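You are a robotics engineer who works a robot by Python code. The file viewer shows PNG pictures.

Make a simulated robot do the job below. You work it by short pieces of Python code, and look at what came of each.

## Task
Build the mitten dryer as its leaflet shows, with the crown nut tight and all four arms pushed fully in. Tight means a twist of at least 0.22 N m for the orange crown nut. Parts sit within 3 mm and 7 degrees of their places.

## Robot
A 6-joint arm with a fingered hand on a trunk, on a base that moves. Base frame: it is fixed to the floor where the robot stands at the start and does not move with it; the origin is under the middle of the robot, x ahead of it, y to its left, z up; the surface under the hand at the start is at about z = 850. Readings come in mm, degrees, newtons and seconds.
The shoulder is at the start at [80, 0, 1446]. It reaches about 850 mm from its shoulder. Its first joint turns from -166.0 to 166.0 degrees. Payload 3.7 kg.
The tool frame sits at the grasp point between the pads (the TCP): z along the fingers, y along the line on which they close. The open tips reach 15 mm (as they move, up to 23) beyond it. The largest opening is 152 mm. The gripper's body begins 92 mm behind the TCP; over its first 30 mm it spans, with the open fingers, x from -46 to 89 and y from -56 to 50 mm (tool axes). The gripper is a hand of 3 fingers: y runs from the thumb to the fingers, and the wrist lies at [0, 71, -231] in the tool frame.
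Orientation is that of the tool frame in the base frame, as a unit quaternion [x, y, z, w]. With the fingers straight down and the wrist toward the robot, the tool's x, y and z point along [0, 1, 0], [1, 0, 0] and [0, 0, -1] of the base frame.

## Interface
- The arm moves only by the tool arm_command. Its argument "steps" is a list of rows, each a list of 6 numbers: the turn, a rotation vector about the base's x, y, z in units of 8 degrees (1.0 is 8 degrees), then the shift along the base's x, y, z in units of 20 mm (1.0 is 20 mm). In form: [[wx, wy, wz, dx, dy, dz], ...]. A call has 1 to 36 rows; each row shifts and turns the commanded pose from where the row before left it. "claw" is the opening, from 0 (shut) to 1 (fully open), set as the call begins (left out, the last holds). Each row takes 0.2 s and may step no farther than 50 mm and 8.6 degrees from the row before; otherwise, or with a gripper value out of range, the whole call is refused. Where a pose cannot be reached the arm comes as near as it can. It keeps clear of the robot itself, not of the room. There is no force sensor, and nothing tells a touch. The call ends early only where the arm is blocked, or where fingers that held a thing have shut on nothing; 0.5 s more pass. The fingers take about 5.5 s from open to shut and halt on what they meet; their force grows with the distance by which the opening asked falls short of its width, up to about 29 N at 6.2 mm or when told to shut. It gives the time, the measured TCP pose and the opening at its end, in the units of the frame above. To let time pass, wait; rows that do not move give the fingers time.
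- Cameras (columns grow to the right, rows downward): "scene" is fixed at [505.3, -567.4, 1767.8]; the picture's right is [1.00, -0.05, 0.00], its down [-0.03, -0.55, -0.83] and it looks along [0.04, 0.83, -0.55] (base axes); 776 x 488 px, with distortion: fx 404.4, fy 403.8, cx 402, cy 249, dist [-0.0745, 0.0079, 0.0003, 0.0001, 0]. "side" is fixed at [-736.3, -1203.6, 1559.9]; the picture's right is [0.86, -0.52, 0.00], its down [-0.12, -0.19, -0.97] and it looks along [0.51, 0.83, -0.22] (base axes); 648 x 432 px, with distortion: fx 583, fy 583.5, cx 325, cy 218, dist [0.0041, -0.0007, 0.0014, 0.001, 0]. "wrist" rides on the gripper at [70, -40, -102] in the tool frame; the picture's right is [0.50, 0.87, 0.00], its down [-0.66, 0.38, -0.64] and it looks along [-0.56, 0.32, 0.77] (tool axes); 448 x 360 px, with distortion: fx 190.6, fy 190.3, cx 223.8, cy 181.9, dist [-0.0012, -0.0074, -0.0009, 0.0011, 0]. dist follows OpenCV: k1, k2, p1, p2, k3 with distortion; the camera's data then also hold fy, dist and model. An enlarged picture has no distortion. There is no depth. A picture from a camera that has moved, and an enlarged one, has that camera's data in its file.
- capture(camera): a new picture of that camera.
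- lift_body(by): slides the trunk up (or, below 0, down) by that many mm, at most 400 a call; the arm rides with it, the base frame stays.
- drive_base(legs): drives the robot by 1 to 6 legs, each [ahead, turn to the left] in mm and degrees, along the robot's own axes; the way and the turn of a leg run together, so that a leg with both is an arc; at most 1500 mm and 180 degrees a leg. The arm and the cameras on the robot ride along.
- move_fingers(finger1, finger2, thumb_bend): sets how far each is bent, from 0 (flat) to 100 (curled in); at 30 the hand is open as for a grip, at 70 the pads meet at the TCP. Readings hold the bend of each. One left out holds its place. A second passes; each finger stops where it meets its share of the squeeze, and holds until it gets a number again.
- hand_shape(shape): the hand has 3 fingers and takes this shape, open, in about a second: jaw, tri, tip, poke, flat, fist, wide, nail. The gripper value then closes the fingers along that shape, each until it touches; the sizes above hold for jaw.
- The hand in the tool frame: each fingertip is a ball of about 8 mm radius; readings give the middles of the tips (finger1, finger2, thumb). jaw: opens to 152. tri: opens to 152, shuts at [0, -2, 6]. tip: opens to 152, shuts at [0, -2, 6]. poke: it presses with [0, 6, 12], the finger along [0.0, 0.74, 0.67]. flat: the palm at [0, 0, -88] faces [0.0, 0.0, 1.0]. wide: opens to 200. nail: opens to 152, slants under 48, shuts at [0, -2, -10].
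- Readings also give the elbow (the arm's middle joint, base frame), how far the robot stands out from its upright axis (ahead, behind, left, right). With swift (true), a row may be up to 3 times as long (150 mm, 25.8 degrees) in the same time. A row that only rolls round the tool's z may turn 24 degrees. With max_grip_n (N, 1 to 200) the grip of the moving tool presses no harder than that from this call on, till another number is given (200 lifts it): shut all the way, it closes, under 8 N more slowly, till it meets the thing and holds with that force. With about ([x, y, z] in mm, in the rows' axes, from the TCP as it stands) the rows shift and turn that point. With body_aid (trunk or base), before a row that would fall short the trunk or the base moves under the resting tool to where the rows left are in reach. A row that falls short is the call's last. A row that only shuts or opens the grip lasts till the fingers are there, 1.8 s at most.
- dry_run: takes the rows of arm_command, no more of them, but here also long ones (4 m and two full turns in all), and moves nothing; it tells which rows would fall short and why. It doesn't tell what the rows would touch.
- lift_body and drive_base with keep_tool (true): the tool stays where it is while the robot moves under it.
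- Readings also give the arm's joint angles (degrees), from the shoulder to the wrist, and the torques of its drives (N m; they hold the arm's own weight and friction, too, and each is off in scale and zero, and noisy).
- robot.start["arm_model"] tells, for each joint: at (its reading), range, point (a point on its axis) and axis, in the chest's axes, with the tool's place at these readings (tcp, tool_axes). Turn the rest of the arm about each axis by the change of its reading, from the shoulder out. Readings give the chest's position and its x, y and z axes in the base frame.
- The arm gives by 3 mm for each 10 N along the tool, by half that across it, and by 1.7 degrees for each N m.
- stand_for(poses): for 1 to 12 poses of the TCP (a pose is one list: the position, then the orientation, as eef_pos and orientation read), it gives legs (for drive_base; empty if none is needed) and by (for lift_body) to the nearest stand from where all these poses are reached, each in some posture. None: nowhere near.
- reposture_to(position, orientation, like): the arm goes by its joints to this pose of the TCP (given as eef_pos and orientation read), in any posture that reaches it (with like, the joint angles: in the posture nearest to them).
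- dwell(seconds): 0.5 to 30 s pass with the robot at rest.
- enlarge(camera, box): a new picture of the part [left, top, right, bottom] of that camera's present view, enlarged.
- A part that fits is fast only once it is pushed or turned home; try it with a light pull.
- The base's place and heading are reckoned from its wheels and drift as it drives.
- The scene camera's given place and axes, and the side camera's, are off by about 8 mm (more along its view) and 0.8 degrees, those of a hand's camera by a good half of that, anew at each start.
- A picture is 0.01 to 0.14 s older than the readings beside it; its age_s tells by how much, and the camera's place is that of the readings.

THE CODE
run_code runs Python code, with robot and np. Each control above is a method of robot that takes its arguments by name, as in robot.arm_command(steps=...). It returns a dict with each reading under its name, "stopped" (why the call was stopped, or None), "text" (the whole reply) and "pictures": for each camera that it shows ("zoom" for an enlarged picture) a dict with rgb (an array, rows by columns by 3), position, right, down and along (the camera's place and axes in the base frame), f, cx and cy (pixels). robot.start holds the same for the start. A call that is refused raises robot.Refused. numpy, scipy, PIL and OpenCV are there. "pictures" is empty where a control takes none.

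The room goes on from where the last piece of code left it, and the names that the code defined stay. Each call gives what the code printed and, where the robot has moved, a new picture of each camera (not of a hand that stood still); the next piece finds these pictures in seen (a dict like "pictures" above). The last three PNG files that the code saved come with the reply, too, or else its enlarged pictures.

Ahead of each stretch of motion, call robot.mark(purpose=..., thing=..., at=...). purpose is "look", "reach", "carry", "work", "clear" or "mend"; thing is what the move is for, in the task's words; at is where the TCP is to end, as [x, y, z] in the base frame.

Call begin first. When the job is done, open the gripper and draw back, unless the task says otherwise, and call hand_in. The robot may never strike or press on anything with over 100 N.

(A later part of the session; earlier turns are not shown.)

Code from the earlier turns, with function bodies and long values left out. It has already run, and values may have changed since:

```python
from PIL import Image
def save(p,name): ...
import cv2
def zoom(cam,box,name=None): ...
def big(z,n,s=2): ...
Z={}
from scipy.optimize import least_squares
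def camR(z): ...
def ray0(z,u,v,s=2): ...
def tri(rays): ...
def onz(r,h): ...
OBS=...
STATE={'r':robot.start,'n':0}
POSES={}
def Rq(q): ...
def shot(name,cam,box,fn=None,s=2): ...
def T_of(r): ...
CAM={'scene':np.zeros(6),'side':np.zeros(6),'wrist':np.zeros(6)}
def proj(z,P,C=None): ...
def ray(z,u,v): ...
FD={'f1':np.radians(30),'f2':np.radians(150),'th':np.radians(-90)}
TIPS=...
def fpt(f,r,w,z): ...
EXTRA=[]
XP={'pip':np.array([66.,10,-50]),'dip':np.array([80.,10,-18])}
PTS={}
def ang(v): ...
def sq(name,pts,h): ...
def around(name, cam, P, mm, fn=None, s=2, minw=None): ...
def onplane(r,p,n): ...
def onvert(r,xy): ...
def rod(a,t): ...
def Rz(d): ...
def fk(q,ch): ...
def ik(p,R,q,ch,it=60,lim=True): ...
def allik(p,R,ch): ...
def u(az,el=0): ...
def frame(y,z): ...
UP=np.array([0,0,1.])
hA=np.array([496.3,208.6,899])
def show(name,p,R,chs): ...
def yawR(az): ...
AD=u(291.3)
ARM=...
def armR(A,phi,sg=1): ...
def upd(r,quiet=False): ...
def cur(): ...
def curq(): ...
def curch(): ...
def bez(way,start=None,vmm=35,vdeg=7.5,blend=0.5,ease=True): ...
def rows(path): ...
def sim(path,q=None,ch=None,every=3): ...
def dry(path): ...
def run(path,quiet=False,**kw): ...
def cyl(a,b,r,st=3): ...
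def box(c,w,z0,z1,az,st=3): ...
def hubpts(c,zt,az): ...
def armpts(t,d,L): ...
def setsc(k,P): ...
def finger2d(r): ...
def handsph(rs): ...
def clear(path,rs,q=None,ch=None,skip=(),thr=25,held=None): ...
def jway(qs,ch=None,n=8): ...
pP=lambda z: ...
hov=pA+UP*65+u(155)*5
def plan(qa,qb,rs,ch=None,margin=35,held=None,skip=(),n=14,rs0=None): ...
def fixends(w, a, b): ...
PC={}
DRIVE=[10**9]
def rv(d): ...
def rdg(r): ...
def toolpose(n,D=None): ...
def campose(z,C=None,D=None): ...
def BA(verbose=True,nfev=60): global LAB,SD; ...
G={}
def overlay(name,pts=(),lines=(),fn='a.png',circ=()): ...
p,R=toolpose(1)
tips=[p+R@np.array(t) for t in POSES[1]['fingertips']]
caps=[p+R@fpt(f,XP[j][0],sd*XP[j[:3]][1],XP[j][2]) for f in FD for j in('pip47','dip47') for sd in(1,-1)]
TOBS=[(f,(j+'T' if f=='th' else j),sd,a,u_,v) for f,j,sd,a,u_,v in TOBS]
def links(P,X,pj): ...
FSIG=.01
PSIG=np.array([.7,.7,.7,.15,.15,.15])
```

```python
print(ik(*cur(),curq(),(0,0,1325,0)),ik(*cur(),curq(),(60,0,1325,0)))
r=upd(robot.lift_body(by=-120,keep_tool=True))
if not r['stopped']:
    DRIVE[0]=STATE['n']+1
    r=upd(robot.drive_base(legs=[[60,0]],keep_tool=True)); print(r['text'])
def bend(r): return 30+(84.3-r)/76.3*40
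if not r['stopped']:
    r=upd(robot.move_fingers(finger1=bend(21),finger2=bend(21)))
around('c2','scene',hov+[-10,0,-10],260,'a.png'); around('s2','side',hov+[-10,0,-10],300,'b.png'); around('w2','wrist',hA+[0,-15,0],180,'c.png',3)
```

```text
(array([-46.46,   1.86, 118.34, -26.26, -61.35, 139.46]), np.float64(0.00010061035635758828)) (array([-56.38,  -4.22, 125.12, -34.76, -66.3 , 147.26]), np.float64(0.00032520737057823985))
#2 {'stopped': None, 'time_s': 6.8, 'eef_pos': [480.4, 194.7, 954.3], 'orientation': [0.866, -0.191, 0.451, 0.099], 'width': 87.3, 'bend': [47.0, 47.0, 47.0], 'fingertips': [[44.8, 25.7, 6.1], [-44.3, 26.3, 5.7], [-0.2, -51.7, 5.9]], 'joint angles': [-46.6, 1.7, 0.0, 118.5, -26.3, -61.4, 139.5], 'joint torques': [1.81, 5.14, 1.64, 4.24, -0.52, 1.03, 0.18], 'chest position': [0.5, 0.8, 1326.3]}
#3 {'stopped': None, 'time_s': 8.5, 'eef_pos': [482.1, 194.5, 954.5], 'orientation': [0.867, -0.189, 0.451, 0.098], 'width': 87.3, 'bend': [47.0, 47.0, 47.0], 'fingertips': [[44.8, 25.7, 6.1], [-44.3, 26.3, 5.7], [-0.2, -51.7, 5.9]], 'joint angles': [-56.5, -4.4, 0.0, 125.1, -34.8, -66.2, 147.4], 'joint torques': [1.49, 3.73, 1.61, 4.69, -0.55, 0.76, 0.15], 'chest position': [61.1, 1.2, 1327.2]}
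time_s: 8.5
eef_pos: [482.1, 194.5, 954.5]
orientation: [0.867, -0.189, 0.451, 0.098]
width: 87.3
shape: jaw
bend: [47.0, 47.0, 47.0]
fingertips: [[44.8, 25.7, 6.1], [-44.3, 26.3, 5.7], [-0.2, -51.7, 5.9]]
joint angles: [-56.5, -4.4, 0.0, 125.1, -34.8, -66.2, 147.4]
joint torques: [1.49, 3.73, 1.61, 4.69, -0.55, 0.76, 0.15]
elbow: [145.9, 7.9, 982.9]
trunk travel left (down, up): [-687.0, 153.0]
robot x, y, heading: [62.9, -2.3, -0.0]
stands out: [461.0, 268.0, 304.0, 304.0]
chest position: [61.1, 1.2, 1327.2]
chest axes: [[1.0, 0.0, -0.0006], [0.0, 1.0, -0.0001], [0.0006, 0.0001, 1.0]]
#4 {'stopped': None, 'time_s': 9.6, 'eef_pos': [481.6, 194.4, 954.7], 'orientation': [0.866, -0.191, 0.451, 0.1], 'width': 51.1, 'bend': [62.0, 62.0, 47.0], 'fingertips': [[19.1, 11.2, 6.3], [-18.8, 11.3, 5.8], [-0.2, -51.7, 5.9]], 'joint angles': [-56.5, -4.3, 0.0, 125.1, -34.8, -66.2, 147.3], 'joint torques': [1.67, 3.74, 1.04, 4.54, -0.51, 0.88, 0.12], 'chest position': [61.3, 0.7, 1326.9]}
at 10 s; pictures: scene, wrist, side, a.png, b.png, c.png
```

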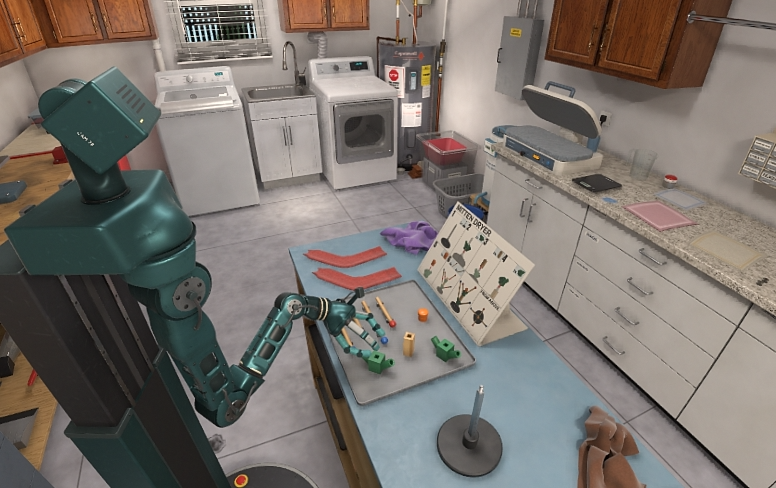

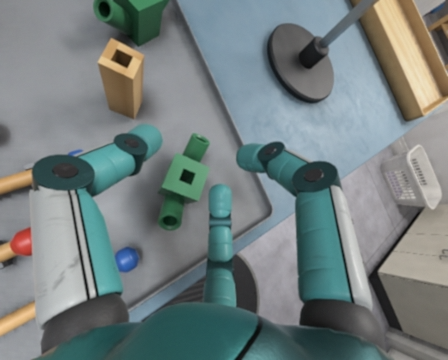

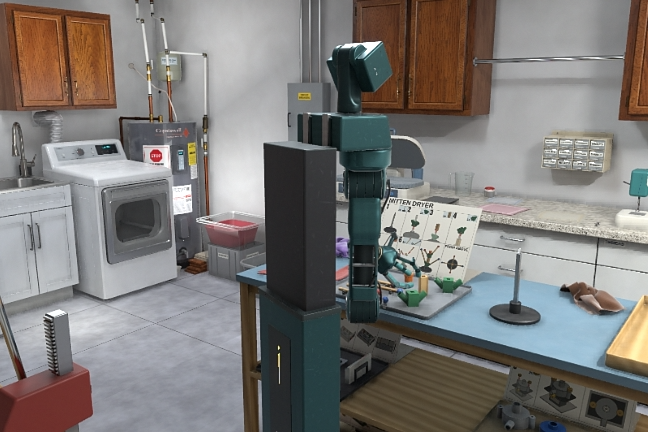

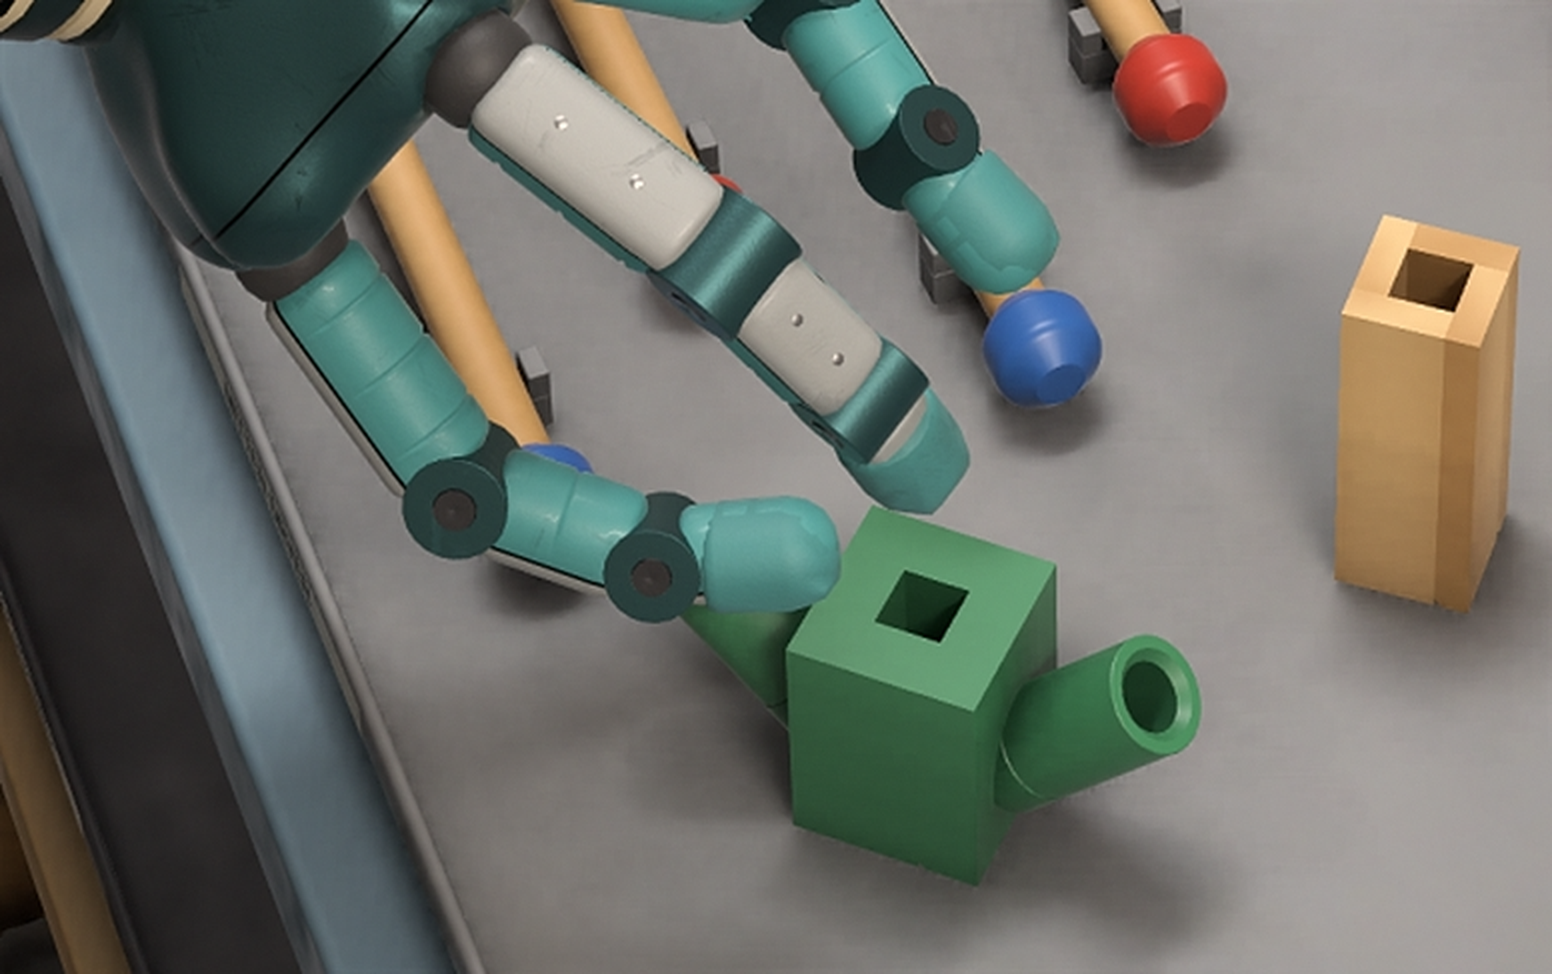

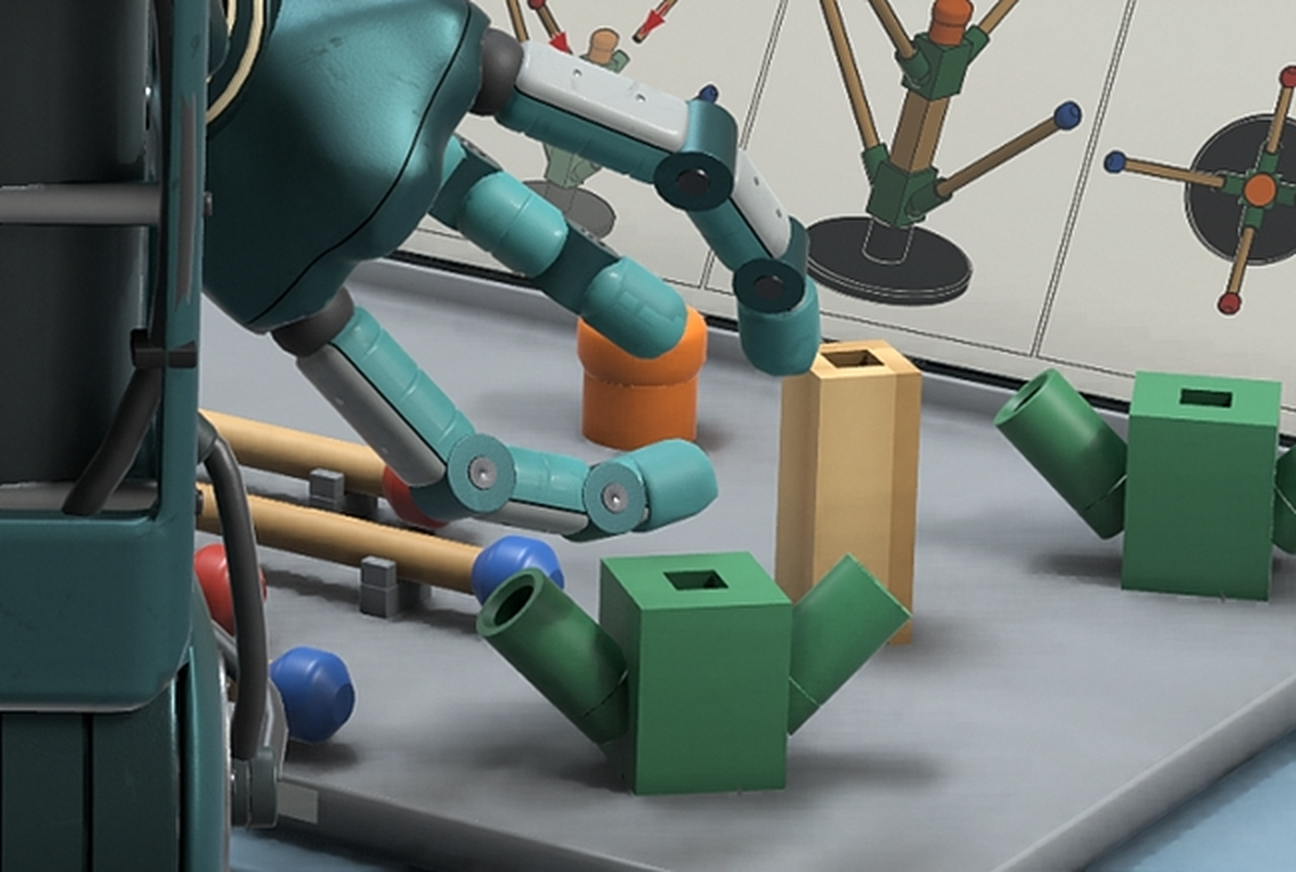

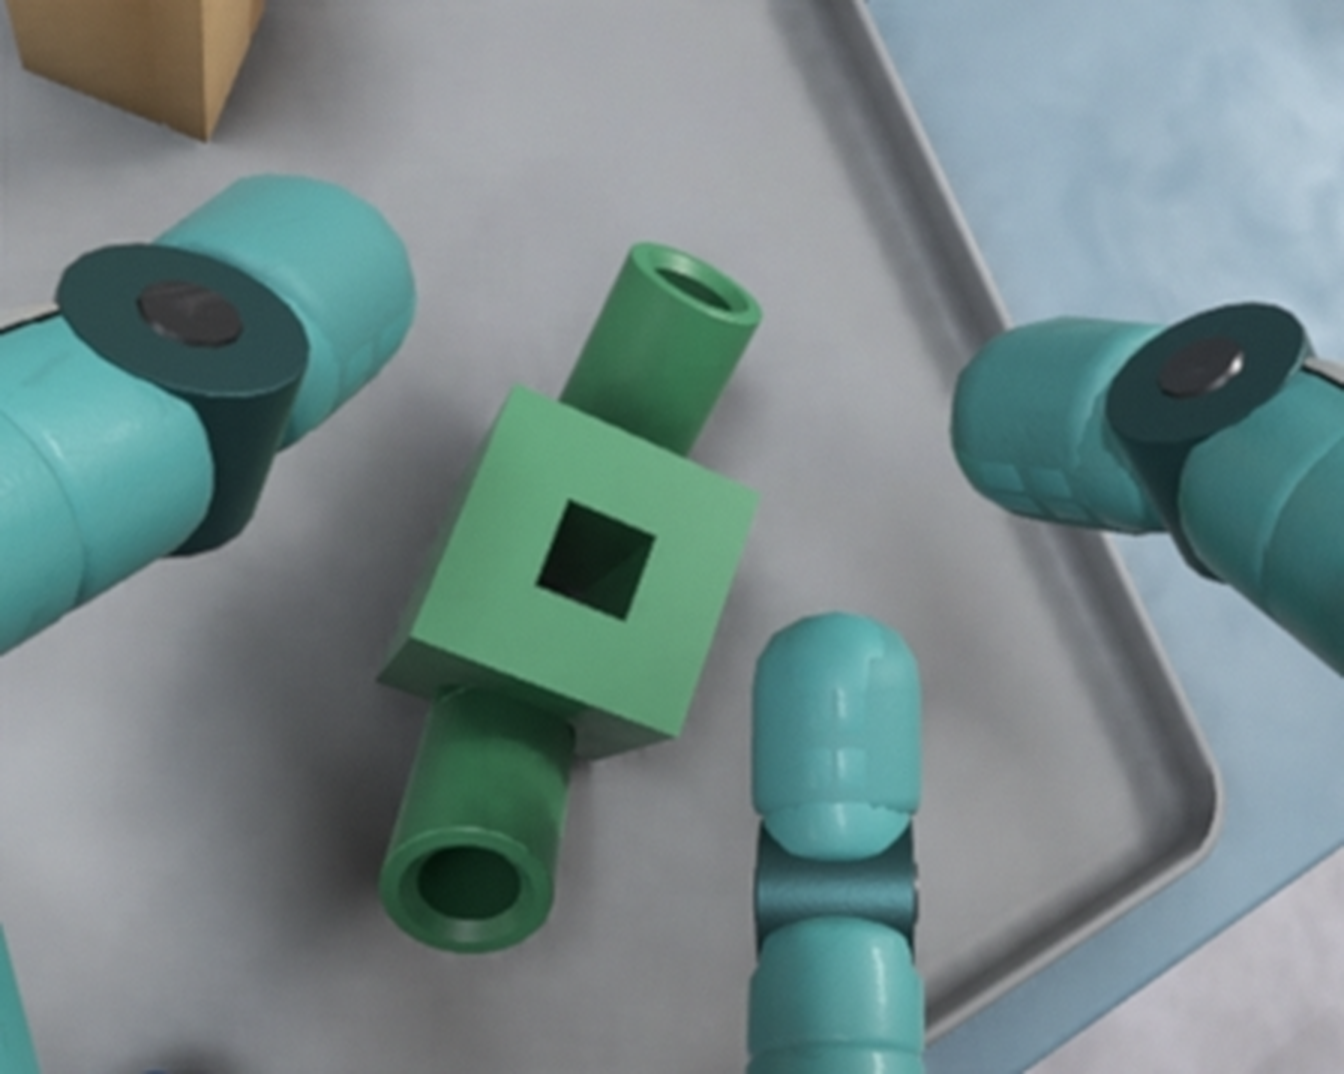

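```python
for k,p in zip(('hA1','hA2','hA3','hA4','sp4b'),[(412,637),(516,383),(760,494),(679,738),(206,143)]): OBS[k].append(('w2',*p))
XP['pip62']=np.array([52,9.5,-41.]);XP['dip62']=np.array([39,8.5,-9.])
TOBS+=[('f2','pip62',-1,'c2',454,510),('f2','dip62',-1,'c2',651,577),('th','dip47T',1,'c2',940,126),('f2','pip62',-1,'s2',483,473),('f2','dip62',-1,'s2',616,496),
('f1','pip62',1,'s2',693,181),('f1','dip62',1,'s2',768,286),('th','dip47T',1,'w2',191,313),('f1','dip62',-1,'w2',1199,366)]
BA()
def finger2d(r):
    M=np.array([40,-98.]); rs=[8,22,51.6,84.3]
    P=np.array([[45,-39],XP['pip62'][[0,2]],XP['pip47'][[0,2]],XP['pip'][[0,2]]]); D=np.array([[26,-8],XP['dip62'][[0,2]],XP['dip47'][[0,2]],XP['dip'][[0,2]]])
    f=lambda A:np.array([np.interp(r,rs,A[:,0]),np.interp(r,rs,A[:,1])]); return M,f(P),f(D),np.array([r,6.])
def cen(pre): 
    P=np.array([PTS[pre+str(i)] for i in(1,2,3,4)]); e=np.roll(P,-1,0)-P; return P.mean(0),np.mean([ang(v)%90 for v in e])
for k in('hA','hB','sp'): print(k,cen(k))
print(PTS['stud'],(PTS['pt2']+PTS['pt3'])/2,PTS['hA3b'],PTS['pb'],ang(PTS['pt2']-PTS['pt']),ang(PTS['pt3']-PTS['pt']))
```

```text
cost 42.657800091493925 178 14
scene [ 2.87  2.2   8.83  0.09  0.49 -0.76] +- [1.64 1.92 2.83 0.08 0.1  0.08]
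side [ 3.21  6.05 -0.97  0.52  0.82  0.2 ] +- [3.38 2.34 5.17 0.07 0.1  0.07]
wrist [ 2.78  0.48 -4.96  0.09 -0.05  0.16] +- [0.37 0.53 0.74 0.11 0.13 0.11]
{0: array([-0.16,  0.08, -0.16, -0.02, -0.01, -0.02]), 1: array([ 0.11, -0.03,  0.95, -0.01,  0.03,  0.  ]), 4: array([-0.41, -0.72, -0.82, -0.  ,  0.06, -0.02])} {'pip': array([ 69.2 ,   9.51, -50.43]), 'dip': array([ 80.63,   8.56, -16.93]), 'off': array([-0.4 , -0.7 , -0.27, -0.01]), 'pip47': array([ 67.86,   9.51, -48.91]), 'dip47': array([ 64.45,   8.56, -13.69]), 'df': array([-0.,  0., -0.]), 'pipT': array([ 69.47,   9.51, -50.43]), 'dipT': array([ 81.54,   8.56, -17.19]), 'dip47T': array([ 56.98,   8.56, -16.92]), 'pip62': array([ 52.73,   9.51, -42.17]), 'dip62': array([39.16,  8.56, -9.38])}
  big ('hA4', 's_tray') [ 2.46 -0.19]
  big ('f2', 'tip', 'c_hand') [-0.49 -2.48]
hA (array([492.53, 204.07, 899.77]), np.float64(65.55615428262847))
hB (array([690.06, 240.38, 899.77]), np.float64(43.723579671795854))
sp (array([585.65, 255.88, 923.66]), np.float64(69.2792794796503))
[ 711.13  -39.96 1074.91] [ 711.08  -39.96 1056.55] [501.46 180.37 854.14] [707.29 -47.65 899.6 ] 109.03459622019999 18.17301602740385
at 10 s; pictures: none, as the robot has not moved
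```

```python
def cur(): return toolpose(STATE['n'])
POST=np.array([711.1,-40.0,0]); PY=18.6; FL=854.1
hA,yA=cen('hA'); hB,yB=cen('hB'); sp,yS=cen('sp')
NUT=tri([ray('c_tray',685,228),ray('s_tray',435,255)])[0]; print(NUT,PTS['r1'],PTS['r2'],PTS['b2'])
setsc('hubA',hubpts(hA,900,yA+90));setsc('hubB',hubpts(hB,900,yB+90));setsc('spacer',box(sp,26,854,924,yS));setsc('nut',cyl([*NUT[:2],854],[*NUT[:2],894],17))
setsc('post',np.vstack([box(POST,12,900,1059,PY),cyl(POST+UP*1058,POST+UP*1075,4)]));setsc('foot',np.vstack([cyl(POST+UP*862,POST+UP*900,15),cyl(POST+UP*850,POST+UP*864,78,5)]))
for k,(t,L) in list(ARM.items()): ARM[k]=(t+[-3.5,-5,.8],L); setsc(k,armpts(ARM[k][0],AD,L))
RA=frame(u(yA+180),-u(yA+90,39)); GA=np.array([hA[0],hA[1],885.5]); pA=GA+RA@np.array([0,21,-6])
path=bez([(pA+UP*35,RA),(pA,RA)],vmm=14); sim(path,every=3); clear(path,(22,22,51.7))
RP=frame(u(PY+180),-u(PY+90,39)); pP=lambda z:POST+UP*z+RP@np.array([0,21,-6])
pp=bez([(pP(931),RP)],start=(pP(1115),RP),vmm=5); clear(pp,(14,14,48),q=[-15,40,108,-33,-94,138],thr=60); print(sim(pp,q=[-15,40,108,-33,-94,138],every=0))
```

```text
[640.52 398.08 881.57] [448.64 328.62 868.29] [541.96 364.61 868.29] [515.29 295.76 868.28]
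0 [481. 195. 954.] [-56.  -5. 125. -35. -66. 147.] e0.0 dq0 elb [146.   7. 984.] wr [ 280.  210. 1087.]
3 [480. 189. 928.] [-54.  -6. 123. -31. -63. 149.] e0.0 dq2 elb [139.  -2. 984.] wr [ 286.  199. 1071.]
6 [480. 187. 894.] [-53.  -8. 118. -32. -57. 152.] e0.0 dq2 elb [133. -10. 984.] wr [ 287.  197. 1039.]
7 [480. 187. 889.] [-53.  -8. 117. -33. -56. 153.] e0.0 dq1 elb [132. -11. 984.] wr [ 287.  197. 1034.]
clear: {'hubA': (4.7, 'th', 5), 'table': (5.5, 'f2', 7)}
clear: {'post': (13.0, 'th', 12), 'table': (55.4, 'f2', 39), 'foot': (17.7, 'f2', 39)}
(array([-13.81,  25.2 ,  82.63, -38.82, -59.38, 160.44]), np.float64(0.04268117008717228))
at 10 s; pictures: none, as the robot has not moved
```

```python
robot.mark(purpose='reach',thing='lower green hub',at=pA.round(1).tolist())
path=bez([(pA+UP*42,RA),(pA,RA)],vmm=14)
r=run(path,max_grip_n=12)
around('c3','scene',GA,150,'a.png'); around('s3','side',GA,200,'b.png'); around('w3','wrist',GA,130,'c.png',3)
```

```text
#5 {'stopped': None, 'time_s': 11.2, 'eef_pos': [477.1, 186.0, 889.5], 'orientation': [0.881, -0.19, 0.423, 0.093], 'width': 50.9, 'bend': [63.0, 63.0, 47.0], 'fingertips': [[19.1, 11.2, 6.3], [-18.8, 11.3, 5.8], [-0.2, -51.7, 5.9]], 'joint angles': [-53.7, -8.6, 0.0, 117.3, -33.0, -56.1, 153.3], 'joint torques': [2.11, 2.72, 1.66, 4.91, -0.55, 0.84, 0.1], 'chest position': [61.3, 0.7, 1326.9]}
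  off by [-2.56 -1.41  0.48] [-0.22 -0.21  0.01]
at 11 s; pictures: scene, wrist, side, a.png, b.png, c.png
```

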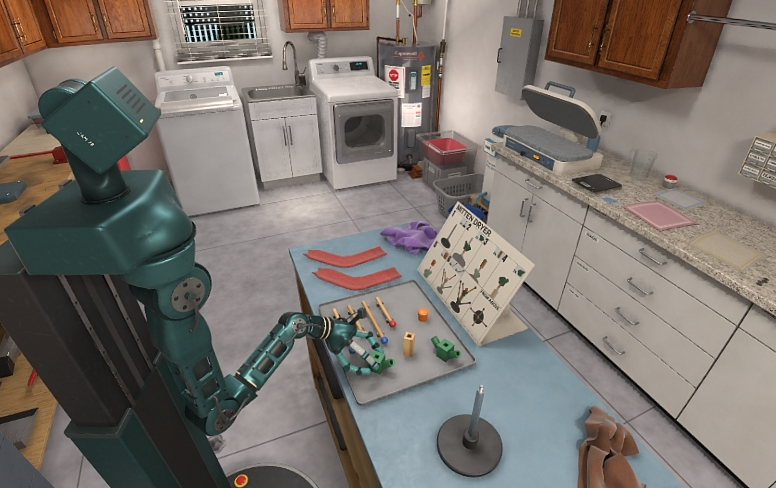

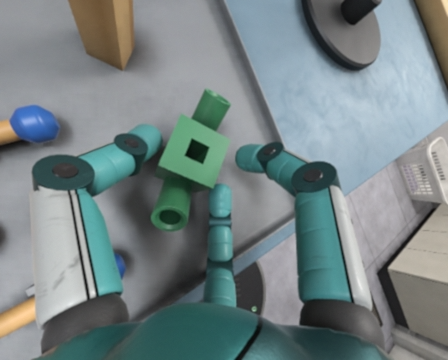

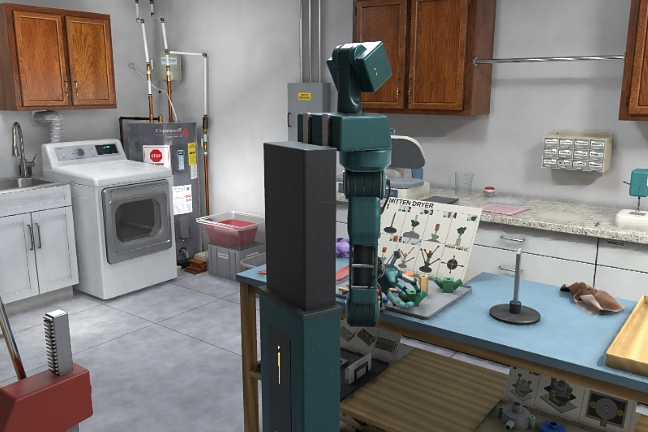

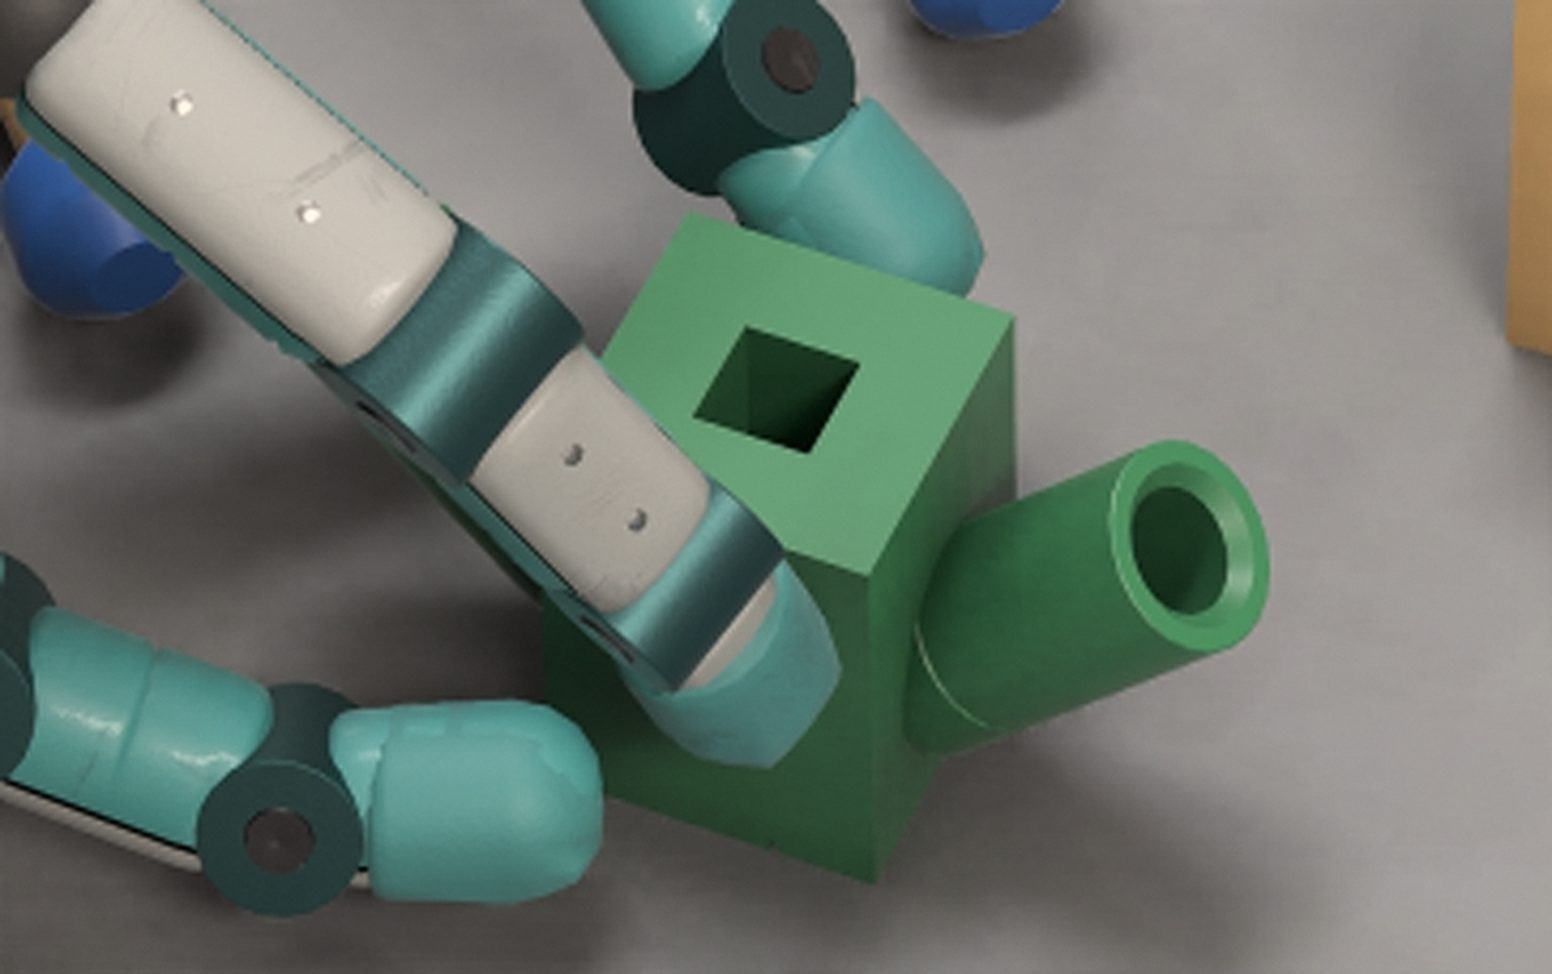

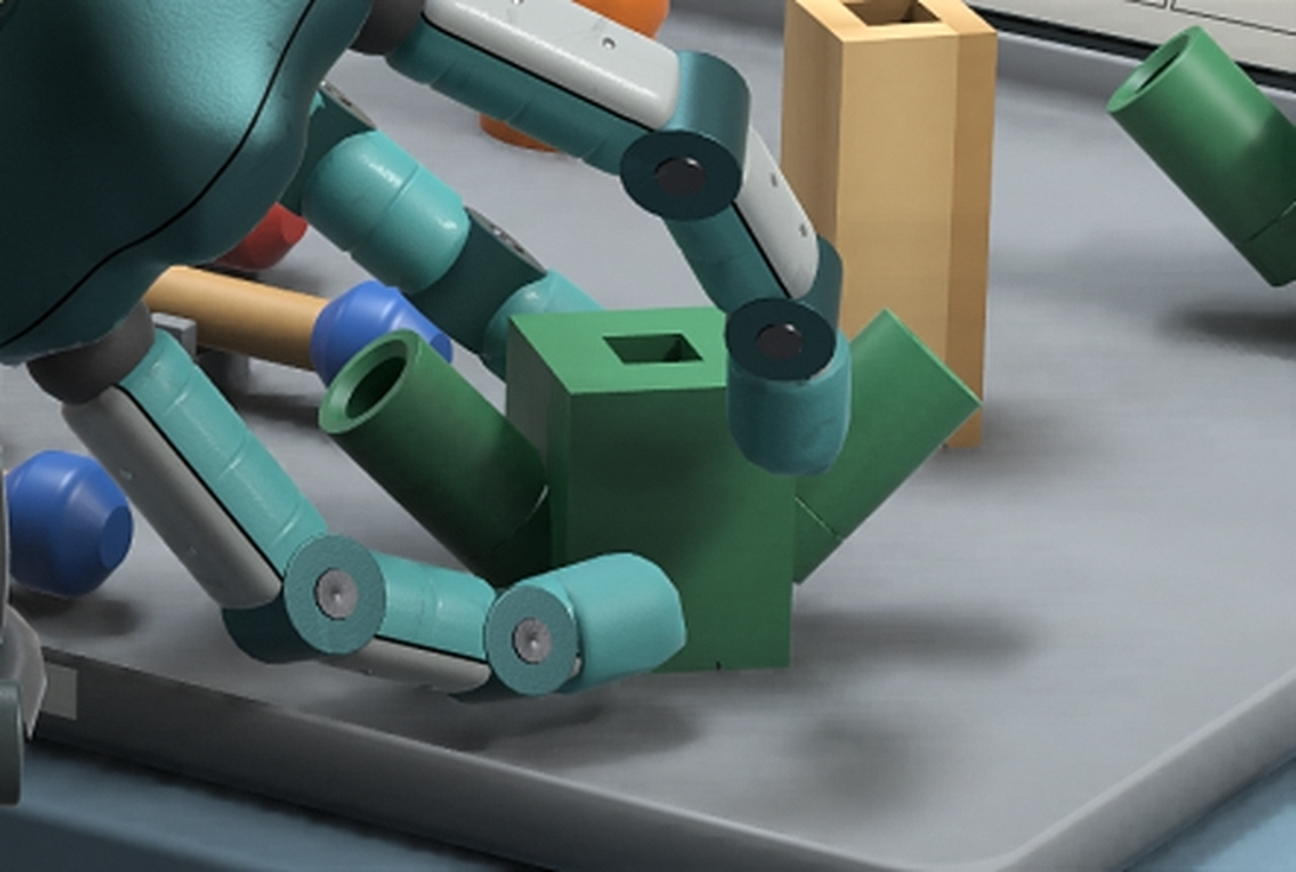

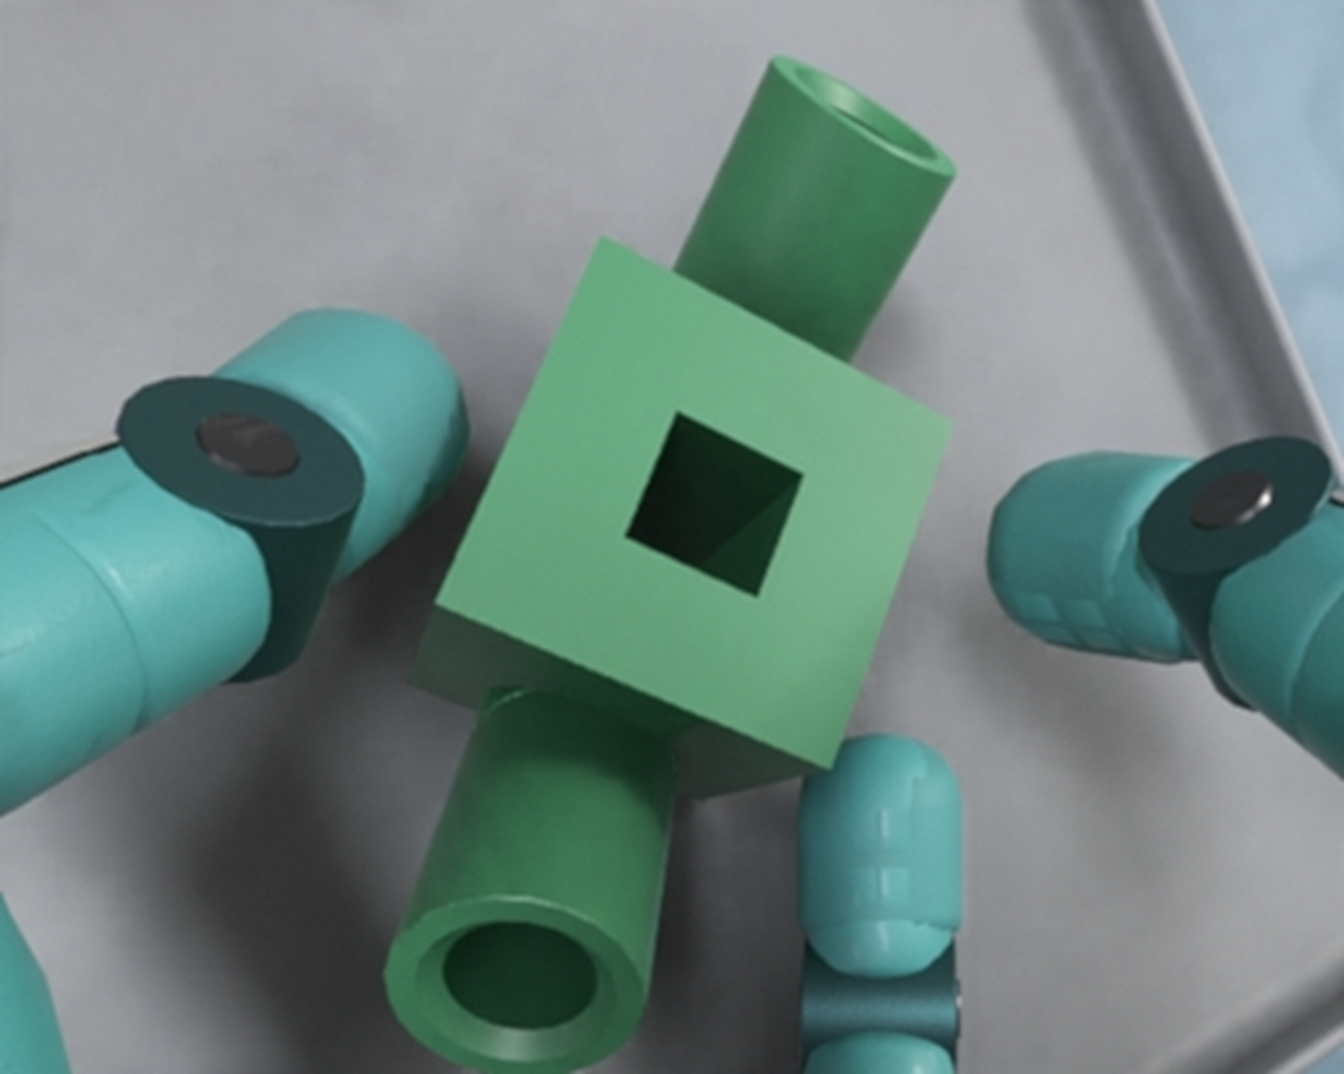

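```python
for k,p in zip(('hA1','hA2','hA3','hA4'),[(436,602),(602,235),(954,423),(831,770)]): OBS[k].append(('w3',*p))
OBS['hA1'].append(('c3',689,211));OBS['hA2'].append(('c3',1015,316));OBS['hA3'].append(('c3',869,576));OBS['hA1'].append(('s3',509,315));OBS['hA4'].append(('s3',569,394))
TOBS+=[('f2','dip62',-1,'c3',279,839),('th','dip47T',1,'c3',791,59),('f2','pip62',-1,'s3',337,593),('f2','dip62',-1,'s3',533,640),
('f1','pip62',1,'s3',681,175),('f1','dip62',1,'s3',780,341),('th','dip47T',1,'w3',247,443),('f1','dip62',-1,'w3',1231,497)]
BA()
p,R=cur(); print(R.T@(np.r_[cen('hA')[0][:2],885.5]-p)); 
sq('w3',[(625,537),(678,411),(804,474),(758,597)],PTS['hA1'][2]); sq('w3',[(436,602),(602,235),(954,423),(831,770)],PTS['hA1'][2])
print('thumb edge',R.T@(onz(ray('w3',462,470),886)-p),'f1 edge',R.T@(onz(ray('w3',990,515),900)-p))
```

```text
cost 54.11266435244418 212 7
scene [ 2.98  1.37  9.06  0.05  0.48 -0.77] +- [1.61 1.86 2.8  0.08 0.1  0.08]
side [ 3.14  4.85 -0.95  0.48  0.82  0.18] +- [3.34 2.25 5.11 0.07 0.1  0.06]
wrist [ 2.86  0.54 -4.9   0.1  -0.07  0.14] +- [0.33 0.52 0.73 0.11 0.13 0.1 ]
{0: array([-0.18,  0.11, -0.04, -0.03, -0.02, -0.01]), 1: array([ 0.12, -0.07,  0.9 , -0.04,  0.03, -0.  ]), 4: array([-0.43, -0.82, -0.93,  0.  ,  0.04, -0.02]), 5: array([ 0.16, -0.47, -0.41,  0.09,  0.04,  0.04])} {'pip': array([ 69.19,   9.54, -50.49]), 'dip': array([ 80.62,   8.58, -17.  ]), 'off': array([-0.13, -0.63, -0.33,  0.01]), 'pip47': array([ 67.87,   9.54, -48.98]), 'dip47': array([ 64.45,   8.58, -13.76]), 'df': array([-0.,  0., -0.]), 'pipT': array([ 69.4 ,   9.54, -50.48]), 'dipT': array([ 81.48,   8.58, -17.24]), 'dip47T': array([ 56.99,   8.58, -17.  ]), 'pip62': array([ 52.5 ,   9.54, -42.25]), 'dip62': array([38.88,  8.58, -9.49])}
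  big ('hA4', 's_tray') [2.62 0.02]
  big ('f2', 'tip', 'c_hand') [-0.5  -2.47]
[  0.6  -22.78   7.29]
w3 c [492.58 203.94 899.68] sides [12.6  12.45 12.48 12.6 ] angles [65.19 65.35 65.86 65.88]
w3 c [492.52 203.97 899.68] sides [35.92 35.97 35.95 36.08] angles [65.28 65.37 65.46 65.33]
thumb edge [ -0.58 -43.69   4.99] f1 edge [18.7   1.63  6.7 ]
at 11 s; pictures: none, as the robot has not moved
```

```python
def bend(r): return 30+(84.3-r)/1.876
def nudge(d,rot=(0,0,0),n=1,about=None,quiet=False,**kw):
    p,R=cur(); c=p if about is None else np.array(about,float); d=np.array(d,float); rot=np.array(rot,float)
    path=[(c+rv(rot*t)@(p-c)+d*t,rv(rot*t)@R) for t in np.linspace(0,1,n+1)]
    return run(path,quiet,**kw)
p,R=cur(); nudge(R@np.array([0,-2,1.]))
r=upd(robot.move_fingers(finger1=68.5,finger2=68.5,thumb_bend=53)); print(r['text'][:300])
around('c3b','scene',GA,150,'a.png'); around('s3b','side',GA,200,'b.png'); around('w3b','wrist',GA,130,'c.png',3)
```

```text
#6 {'stopped': None, 'time_s': 11.8, 'eef_pos': [479.1, 188.1, 888.5], 'orientation': [0.881, -0.19, 0.422, 0.091], 'width': 50.9, 'bend': [63.0, 63.0, 47.0], 'fingertips': [[19.1, 11.2, 6.3], [-18.8, 11.3, 5.8], [-0.2, -51.7, 5.9]], 'joint angles': [-53.6, -8.2, 0.0, 116.7, -32.9, -55.8, 153.2], 'joint torques': [1.62, 3.57, 1.57, 4.77, -0.49, 0.87, 0.16], 'chest position': [61.3, 0.8, 1326.9]}
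  off by [ 0.15  0.55 -0.25] [ 0.02 -0.03  0.08]
#7 {'stopped': None, 'time_s': 13.0, 'eef_pos': [478.8, 188.0, 888.8], 'orientation': [0.881, -0.19, 0.422, 0.091], 'width': 34.9, 'bend': [66.0, 66.0, 53.0], 'fingertips': [[11.9, 6.7, 8.1], [-12.7, 6.3, 7.9], [-0.4, -40.6, 6.7]], 'joint angles': [-53.6, -8.2, 0.0, 116.7, -32.9, -55.8, 153.2], 'joint torques': [1.96, 3.31, 1.23, 4.23, -0.44, 0.85, 0.11], 'chest position': [61.1, 0.6, 1326.9]}
time_s: 13.0
eef_pos: [478.8, 188.0, 888.8]
orientation: [0.881, -0.19, 0.422, 0.091]
width: 34.9
shape: fingers
bend: [66.0, 66.0, 53.0]
fingertips: [[11.9, 6.7, 8.1], [-12.7, 6.3, 7.9], [-0.4, -40.6, 6.7]]
joint angles: [-53.6, -8.2, 0.0, 116.7, -32.9, -55.8, 153.2]
joint torques: [1.96, 3.31, 1.2
at 13 s; pictures: scene, wrist, side, a.png, b.png, c.png
```

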